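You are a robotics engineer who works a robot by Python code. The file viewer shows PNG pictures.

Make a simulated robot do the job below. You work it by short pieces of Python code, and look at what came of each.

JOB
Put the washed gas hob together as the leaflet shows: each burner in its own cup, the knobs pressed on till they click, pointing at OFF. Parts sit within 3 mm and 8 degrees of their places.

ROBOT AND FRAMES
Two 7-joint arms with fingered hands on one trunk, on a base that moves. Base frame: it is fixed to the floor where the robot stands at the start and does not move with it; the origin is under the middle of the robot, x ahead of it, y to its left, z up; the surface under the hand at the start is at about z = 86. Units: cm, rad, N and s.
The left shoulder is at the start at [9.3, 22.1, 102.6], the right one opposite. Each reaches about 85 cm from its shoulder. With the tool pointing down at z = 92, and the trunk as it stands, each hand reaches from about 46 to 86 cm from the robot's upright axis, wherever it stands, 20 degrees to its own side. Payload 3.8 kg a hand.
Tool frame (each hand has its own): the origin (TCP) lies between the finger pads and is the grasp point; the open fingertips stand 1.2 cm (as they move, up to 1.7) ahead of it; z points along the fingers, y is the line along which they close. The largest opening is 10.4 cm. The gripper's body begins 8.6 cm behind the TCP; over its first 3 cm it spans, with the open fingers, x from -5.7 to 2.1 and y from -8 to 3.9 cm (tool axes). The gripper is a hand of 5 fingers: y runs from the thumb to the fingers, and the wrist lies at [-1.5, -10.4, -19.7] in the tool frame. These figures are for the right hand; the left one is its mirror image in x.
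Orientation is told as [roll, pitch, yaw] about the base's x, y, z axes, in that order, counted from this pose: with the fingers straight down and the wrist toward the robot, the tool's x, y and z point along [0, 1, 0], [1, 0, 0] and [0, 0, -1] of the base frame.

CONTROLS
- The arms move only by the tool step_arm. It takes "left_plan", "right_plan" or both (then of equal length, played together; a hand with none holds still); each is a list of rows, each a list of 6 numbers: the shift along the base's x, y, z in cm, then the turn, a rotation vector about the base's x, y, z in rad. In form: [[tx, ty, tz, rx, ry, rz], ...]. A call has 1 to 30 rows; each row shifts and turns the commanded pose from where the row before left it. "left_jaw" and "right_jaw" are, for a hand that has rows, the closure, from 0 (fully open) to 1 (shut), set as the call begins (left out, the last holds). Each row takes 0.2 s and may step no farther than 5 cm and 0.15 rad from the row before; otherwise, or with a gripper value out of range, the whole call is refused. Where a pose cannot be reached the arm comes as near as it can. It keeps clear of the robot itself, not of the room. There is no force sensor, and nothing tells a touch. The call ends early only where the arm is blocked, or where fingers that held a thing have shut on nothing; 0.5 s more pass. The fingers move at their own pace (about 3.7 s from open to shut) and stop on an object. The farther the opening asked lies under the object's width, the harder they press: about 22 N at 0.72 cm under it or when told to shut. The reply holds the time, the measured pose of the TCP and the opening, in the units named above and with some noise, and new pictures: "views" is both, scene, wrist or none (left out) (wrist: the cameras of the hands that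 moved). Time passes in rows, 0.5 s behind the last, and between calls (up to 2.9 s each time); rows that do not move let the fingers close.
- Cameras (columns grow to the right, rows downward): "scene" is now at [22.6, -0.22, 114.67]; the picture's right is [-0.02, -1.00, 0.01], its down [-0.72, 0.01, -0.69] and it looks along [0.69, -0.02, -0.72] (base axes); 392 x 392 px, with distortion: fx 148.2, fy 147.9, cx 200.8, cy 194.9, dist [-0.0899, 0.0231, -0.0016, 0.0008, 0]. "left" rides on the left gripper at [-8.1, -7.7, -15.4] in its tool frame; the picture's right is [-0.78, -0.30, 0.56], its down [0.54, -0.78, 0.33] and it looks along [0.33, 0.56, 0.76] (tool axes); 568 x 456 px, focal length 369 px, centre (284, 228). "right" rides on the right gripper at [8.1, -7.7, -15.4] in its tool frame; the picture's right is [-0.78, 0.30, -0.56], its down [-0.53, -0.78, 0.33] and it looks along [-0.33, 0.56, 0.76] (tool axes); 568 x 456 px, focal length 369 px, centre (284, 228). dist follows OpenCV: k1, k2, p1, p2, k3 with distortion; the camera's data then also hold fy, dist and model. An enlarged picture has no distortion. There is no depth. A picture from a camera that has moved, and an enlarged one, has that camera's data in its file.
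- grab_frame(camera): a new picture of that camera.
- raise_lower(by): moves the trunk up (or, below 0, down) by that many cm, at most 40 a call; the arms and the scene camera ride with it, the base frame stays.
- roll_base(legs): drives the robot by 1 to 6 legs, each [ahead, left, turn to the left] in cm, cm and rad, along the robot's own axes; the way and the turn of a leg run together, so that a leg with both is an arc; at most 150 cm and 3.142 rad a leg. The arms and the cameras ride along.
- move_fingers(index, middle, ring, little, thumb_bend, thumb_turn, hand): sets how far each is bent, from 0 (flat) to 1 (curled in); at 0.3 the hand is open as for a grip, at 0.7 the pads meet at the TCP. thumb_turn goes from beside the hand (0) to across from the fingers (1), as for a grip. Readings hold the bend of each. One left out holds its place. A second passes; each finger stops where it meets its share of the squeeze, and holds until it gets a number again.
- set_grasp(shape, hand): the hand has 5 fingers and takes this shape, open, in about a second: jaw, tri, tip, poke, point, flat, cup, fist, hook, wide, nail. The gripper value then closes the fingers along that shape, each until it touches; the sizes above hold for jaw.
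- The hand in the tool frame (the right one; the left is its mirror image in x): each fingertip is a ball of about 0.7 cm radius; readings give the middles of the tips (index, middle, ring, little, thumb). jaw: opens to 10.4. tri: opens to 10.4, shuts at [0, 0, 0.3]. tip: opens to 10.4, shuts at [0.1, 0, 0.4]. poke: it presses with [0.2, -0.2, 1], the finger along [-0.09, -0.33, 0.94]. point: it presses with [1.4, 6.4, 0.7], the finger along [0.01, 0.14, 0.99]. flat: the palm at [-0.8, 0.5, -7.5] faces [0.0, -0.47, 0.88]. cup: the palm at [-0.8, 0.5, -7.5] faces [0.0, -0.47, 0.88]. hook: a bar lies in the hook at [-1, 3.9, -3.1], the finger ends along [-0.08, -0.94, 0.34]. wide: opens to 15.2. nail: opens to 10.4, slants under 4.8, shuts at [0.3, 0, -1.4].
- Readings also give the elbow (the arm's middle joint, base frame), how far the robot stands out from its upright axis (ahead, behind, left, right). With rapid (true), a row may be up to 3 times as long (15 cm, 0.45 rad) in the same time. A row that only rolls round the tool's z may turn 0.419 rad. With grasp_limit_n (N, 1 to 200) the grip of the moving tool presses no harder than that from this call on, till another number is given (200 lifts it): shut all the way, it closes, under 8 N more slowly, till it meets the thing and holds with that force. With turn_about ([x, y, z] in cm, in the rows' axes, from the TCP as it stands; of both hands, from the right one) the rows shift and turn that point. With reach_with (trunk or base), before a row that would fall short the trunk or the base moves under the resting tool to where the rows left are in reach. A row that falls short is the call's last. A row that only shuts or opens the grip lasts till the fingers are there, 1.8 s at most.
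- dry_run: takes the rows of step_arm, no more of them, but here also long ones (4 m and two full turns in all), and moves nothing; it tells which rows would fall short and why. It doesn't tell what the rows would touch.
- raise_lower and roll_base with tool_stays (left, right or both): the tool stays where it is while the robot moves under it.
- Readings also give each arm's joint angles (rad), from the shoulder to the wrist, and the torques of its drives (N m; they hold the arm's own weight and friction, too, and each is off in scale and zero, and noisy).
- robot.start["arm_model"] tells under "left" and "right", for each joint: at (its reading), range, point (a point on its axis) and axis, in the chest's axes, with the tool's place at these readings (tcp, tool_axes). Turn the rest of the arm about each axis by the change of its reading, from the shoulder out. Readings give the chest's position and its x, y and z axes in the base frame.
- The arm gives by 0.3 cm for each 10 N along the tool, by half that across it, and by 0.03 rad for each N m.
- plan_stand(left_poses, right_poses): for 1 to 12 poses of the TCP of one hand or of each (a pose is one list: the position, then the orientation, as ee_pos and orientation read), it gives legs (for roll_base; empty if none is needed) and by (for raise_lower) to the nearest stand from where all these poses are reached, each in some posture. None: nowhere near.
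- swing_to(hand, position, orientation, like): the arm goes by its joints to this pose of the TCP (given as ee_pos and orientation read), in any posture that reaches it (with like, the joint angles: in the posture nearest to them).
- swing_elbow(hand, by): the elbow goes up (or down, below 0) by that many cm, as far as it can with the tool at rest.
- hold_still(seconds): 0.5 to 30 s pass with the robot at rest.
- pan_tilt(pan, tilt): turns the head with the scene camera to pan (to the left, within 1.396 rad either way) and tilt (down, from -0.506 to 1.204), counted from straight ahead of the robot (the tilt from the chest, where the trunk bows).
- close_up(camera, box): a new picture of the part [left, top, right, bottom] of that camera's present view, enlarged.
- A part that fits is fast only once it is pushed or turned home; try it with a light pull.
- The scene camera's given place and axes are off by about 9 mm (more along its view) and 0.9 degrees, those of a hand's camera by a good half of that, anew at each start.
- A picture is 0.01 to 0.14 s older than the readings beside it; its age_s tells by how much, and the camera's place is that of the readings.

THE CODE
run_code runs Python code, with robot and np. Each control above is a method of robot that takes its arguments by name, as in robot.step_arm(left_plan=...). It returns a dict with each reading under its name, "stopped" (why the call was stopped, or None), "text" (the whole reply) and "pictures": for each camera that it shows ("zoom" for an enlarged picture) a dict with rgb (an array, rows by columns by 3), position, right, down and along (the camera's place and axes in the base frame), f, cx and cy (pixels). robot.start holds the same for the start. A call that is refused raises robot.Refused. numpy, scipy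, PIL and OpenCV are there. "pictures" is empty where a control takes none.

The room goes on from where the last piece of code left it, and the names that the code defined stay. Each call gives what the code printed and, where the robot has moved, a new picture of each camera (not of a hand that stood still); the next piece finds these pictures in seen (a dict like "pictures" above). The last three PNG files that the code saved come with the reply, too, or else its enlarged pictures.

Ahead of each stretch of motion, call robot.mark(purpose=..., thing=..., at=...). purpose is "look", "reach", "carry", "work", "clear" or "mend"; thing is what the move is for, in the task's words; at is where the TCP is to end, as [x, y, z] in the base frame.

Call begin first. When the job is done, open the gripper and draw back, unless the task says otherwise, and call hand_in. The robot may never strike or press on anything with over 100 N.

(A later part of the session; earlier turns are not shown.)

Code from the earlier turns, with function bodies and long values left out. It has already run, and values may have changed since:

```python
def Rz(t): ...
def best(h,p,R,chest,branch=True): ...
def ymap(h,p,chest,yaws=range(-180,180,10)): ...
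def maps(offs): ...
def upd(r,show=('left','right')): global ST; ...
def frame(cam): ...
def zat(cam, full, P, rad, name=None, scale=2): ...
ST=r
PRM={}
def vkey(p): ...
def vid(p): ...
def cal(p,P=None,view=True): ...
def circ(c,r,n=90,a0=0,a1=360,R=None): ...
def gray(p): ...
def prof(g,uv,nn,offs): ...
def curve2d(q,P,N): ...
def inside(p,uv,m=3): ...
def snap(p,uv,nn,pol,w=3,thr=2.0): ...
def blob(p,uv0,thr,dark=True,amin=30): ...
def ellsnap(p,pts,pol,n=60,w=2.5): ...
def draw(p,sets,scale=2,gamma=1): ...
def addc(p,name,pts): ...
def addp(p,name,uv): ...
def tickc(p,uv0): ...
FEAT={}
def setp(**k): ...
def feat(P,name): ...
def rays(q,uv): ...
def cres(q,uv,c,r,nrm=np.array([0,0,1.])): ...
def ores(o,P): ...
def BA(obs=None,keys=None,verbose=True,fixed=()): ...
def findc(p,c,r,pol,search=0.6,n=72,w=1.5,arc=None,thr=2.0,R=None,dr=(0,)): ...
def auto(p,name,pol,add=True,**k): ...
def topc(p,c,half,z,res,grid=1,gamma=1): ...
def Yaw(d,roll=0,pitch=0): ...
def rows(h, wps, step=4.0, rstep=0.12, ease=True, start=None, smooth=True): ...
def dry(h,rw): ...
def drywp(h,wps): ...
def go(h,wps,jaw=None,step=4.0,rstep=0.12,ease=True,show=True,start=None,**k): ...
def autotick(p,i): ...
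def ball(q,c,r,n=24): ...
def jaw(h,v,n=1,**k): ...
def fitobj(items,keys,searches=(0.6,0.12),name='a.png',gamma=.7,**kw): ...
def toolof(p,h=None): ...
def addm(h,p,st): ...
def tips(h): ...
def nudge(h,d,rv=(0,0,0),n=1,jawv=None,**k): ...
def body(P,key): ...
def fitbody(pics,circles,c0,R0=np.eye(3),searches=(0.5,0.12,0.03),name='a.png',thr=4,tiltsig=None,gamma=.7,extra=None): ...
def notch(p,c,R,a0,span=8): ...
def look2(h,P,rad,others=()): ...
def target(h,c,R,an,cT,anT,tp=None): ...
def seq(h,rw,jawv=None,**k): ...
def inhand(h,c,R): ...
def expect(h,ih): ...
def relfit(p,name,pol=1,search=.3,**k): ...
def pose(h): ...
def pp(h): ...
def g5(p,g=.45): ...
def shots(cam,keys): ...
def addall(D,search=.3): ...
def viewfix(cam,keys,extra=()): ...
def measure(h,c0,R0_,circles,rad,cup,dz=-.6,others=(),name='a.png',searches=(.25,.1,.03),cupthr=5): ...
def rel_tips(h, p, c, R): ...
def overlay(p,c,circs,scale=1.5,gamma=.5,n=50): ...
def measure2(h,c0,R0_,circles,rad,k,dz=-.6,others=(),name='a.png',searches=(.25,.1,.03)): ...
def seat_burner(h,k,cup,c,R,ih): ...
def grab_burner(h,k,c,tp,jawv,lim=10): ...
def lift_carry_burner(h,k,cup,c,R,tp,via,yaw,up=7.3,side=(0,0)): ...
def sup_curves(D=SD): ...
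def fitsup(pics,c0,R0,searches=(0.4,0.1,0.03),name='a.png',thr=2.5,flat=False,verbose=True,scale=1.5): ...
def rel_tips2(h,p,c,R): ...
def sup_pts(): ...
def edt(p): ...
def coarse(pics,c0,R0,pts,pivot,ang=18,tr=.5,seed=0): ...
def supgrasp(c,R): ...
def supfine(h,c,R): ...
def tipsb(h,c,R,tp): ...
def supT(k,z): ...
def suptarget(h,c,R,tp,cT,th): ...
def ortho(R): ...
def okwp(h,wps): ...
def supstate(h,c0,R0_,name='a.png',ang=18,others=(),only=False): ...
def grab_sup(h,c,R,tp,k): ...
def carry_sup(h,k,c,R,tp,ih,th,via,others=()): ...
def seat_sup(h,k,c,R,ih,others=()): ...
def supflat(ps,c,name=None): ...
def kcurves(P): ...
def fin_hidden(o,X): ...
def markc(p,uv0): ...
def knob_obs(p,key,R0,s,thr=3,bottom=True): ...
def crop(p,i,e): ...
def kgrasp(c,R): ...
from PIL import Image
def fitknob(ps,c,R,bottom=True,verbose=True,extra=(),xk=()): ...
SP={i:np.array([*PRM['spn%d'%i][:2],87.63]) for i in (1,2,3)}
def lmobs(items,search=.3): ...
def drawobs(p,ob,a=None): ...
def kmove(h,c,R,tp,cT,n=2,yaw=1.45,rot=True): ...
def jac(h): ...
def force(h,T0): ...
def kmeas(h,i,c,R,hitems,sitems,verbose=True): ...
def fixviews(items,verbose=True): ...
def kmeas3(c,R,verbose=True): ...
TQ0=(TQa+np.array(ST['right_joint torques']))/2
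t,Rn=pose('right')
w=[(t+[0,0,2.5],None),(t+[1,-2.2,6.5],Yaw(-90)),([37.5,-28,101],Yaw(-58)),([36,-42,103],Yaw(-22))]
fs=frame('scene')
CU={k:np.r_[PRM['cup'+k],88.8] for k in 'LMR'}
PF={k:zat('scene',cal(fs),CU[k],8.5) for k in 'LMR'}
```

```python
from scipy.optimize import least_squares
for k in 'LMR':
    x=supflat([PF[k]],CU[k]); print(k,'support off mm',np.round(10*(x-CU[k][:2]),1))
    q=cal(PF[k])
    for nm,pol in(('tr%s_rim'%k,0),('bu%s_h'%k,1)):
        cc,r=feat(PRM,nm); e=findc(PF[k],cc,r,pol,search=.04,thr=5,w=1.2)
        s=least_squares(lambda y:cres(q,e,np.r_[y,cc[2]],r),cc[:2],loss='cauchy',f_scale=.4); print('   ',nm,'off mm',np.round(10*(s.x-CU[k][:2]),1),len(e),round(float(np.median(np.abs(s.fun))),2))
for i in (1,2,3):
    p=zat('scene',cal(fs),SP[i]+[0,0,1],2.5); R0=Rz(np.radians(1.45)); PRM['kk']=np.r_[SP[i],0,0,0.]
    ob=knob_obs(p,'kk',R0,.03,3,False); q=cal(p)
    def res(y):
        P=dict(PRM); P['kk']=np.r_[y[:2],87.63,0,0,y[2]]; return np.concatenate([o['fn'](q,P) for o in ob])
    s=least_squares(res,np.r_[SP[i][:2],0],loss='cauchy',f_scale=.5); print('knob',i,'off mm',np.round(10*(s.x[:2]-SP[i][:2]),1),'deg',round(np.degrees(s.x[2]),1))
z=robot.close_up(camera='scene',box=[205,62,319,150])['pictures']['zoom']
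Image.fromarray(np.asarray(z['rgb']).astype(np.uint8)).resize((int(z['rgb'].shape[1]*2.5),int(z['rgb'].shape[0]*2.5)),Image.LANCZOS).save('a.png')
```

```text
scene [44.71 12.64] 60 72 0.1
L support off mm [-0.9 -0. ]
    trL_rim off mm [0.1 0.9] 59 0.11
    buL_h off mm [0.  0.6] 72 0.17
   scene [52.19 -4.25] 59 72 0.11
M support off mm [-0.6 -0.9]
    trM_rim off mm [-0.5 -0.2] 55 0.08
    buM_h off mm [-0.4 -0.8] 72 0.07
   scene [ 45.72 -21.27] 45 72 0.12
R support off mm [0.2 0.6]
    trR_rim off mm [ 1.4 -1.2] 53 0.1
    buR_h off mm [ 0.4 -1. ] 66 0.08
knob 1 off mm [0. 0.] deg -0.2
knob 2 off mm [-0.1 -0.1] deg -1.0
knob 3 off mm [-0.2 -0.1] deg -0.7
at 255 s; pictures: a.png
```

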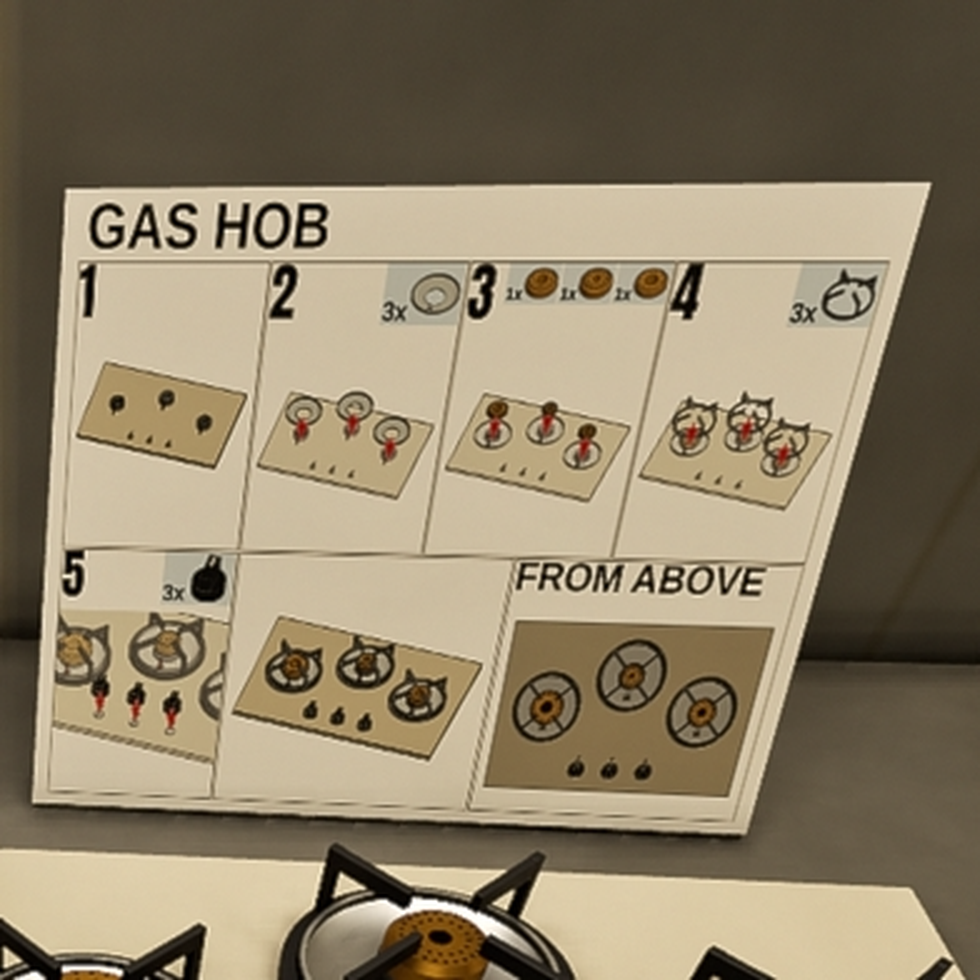

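```python
robot.mark(purpose='clear',thing='gas hob',at=[float(x) for x in ST['right_ee_pos']])
upd(robot.step_arm(left_plan=[[0.]*6],right_plan=[[0.]*6],left_jaw=0.0,right_jaw=0.0))
```

```text
t=256.6 stopped=None
 left pos [27.99, 38.21, 101.86] ori [0.0, 0.0, -1.076] gap 10.14 q [1.155, 1.689, -0.892, 2.182, 2.068, -1.112, -0.635] elbow [-5.7, 61.42, 118.6]
 right pos [36.31, -42.04, 103.12] ori [0.003, 0.002, -0.386] gap 9.68 q [2.328, 1.712, -1.953, 1.838, 1.234, -1.269, 0.538] elbow [-5.65, -41.22, 114.71]
 left joints allow a turn about the tool's z of: [2.793, -0.873]
 right joints allow a turn about the tool's z of: [2.443, -2.269]
at 257 s; pictures: scene, right, left
```

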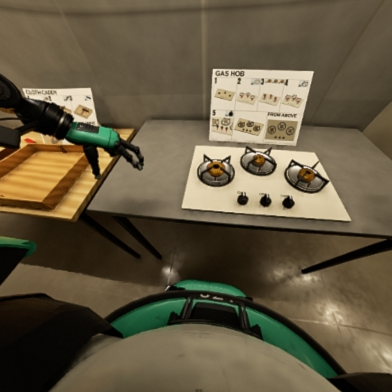

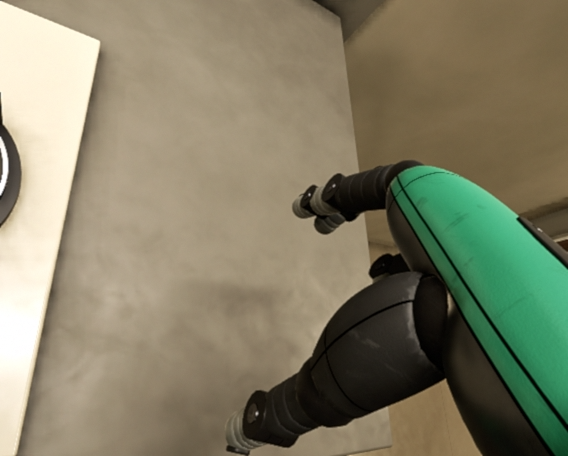

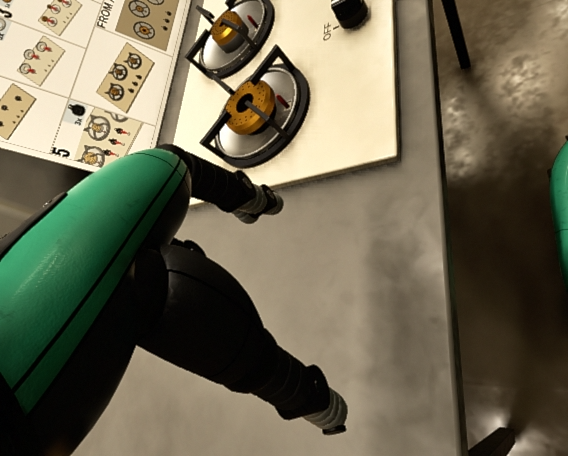

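Request:
hand_in()

```text
Handed in.
```

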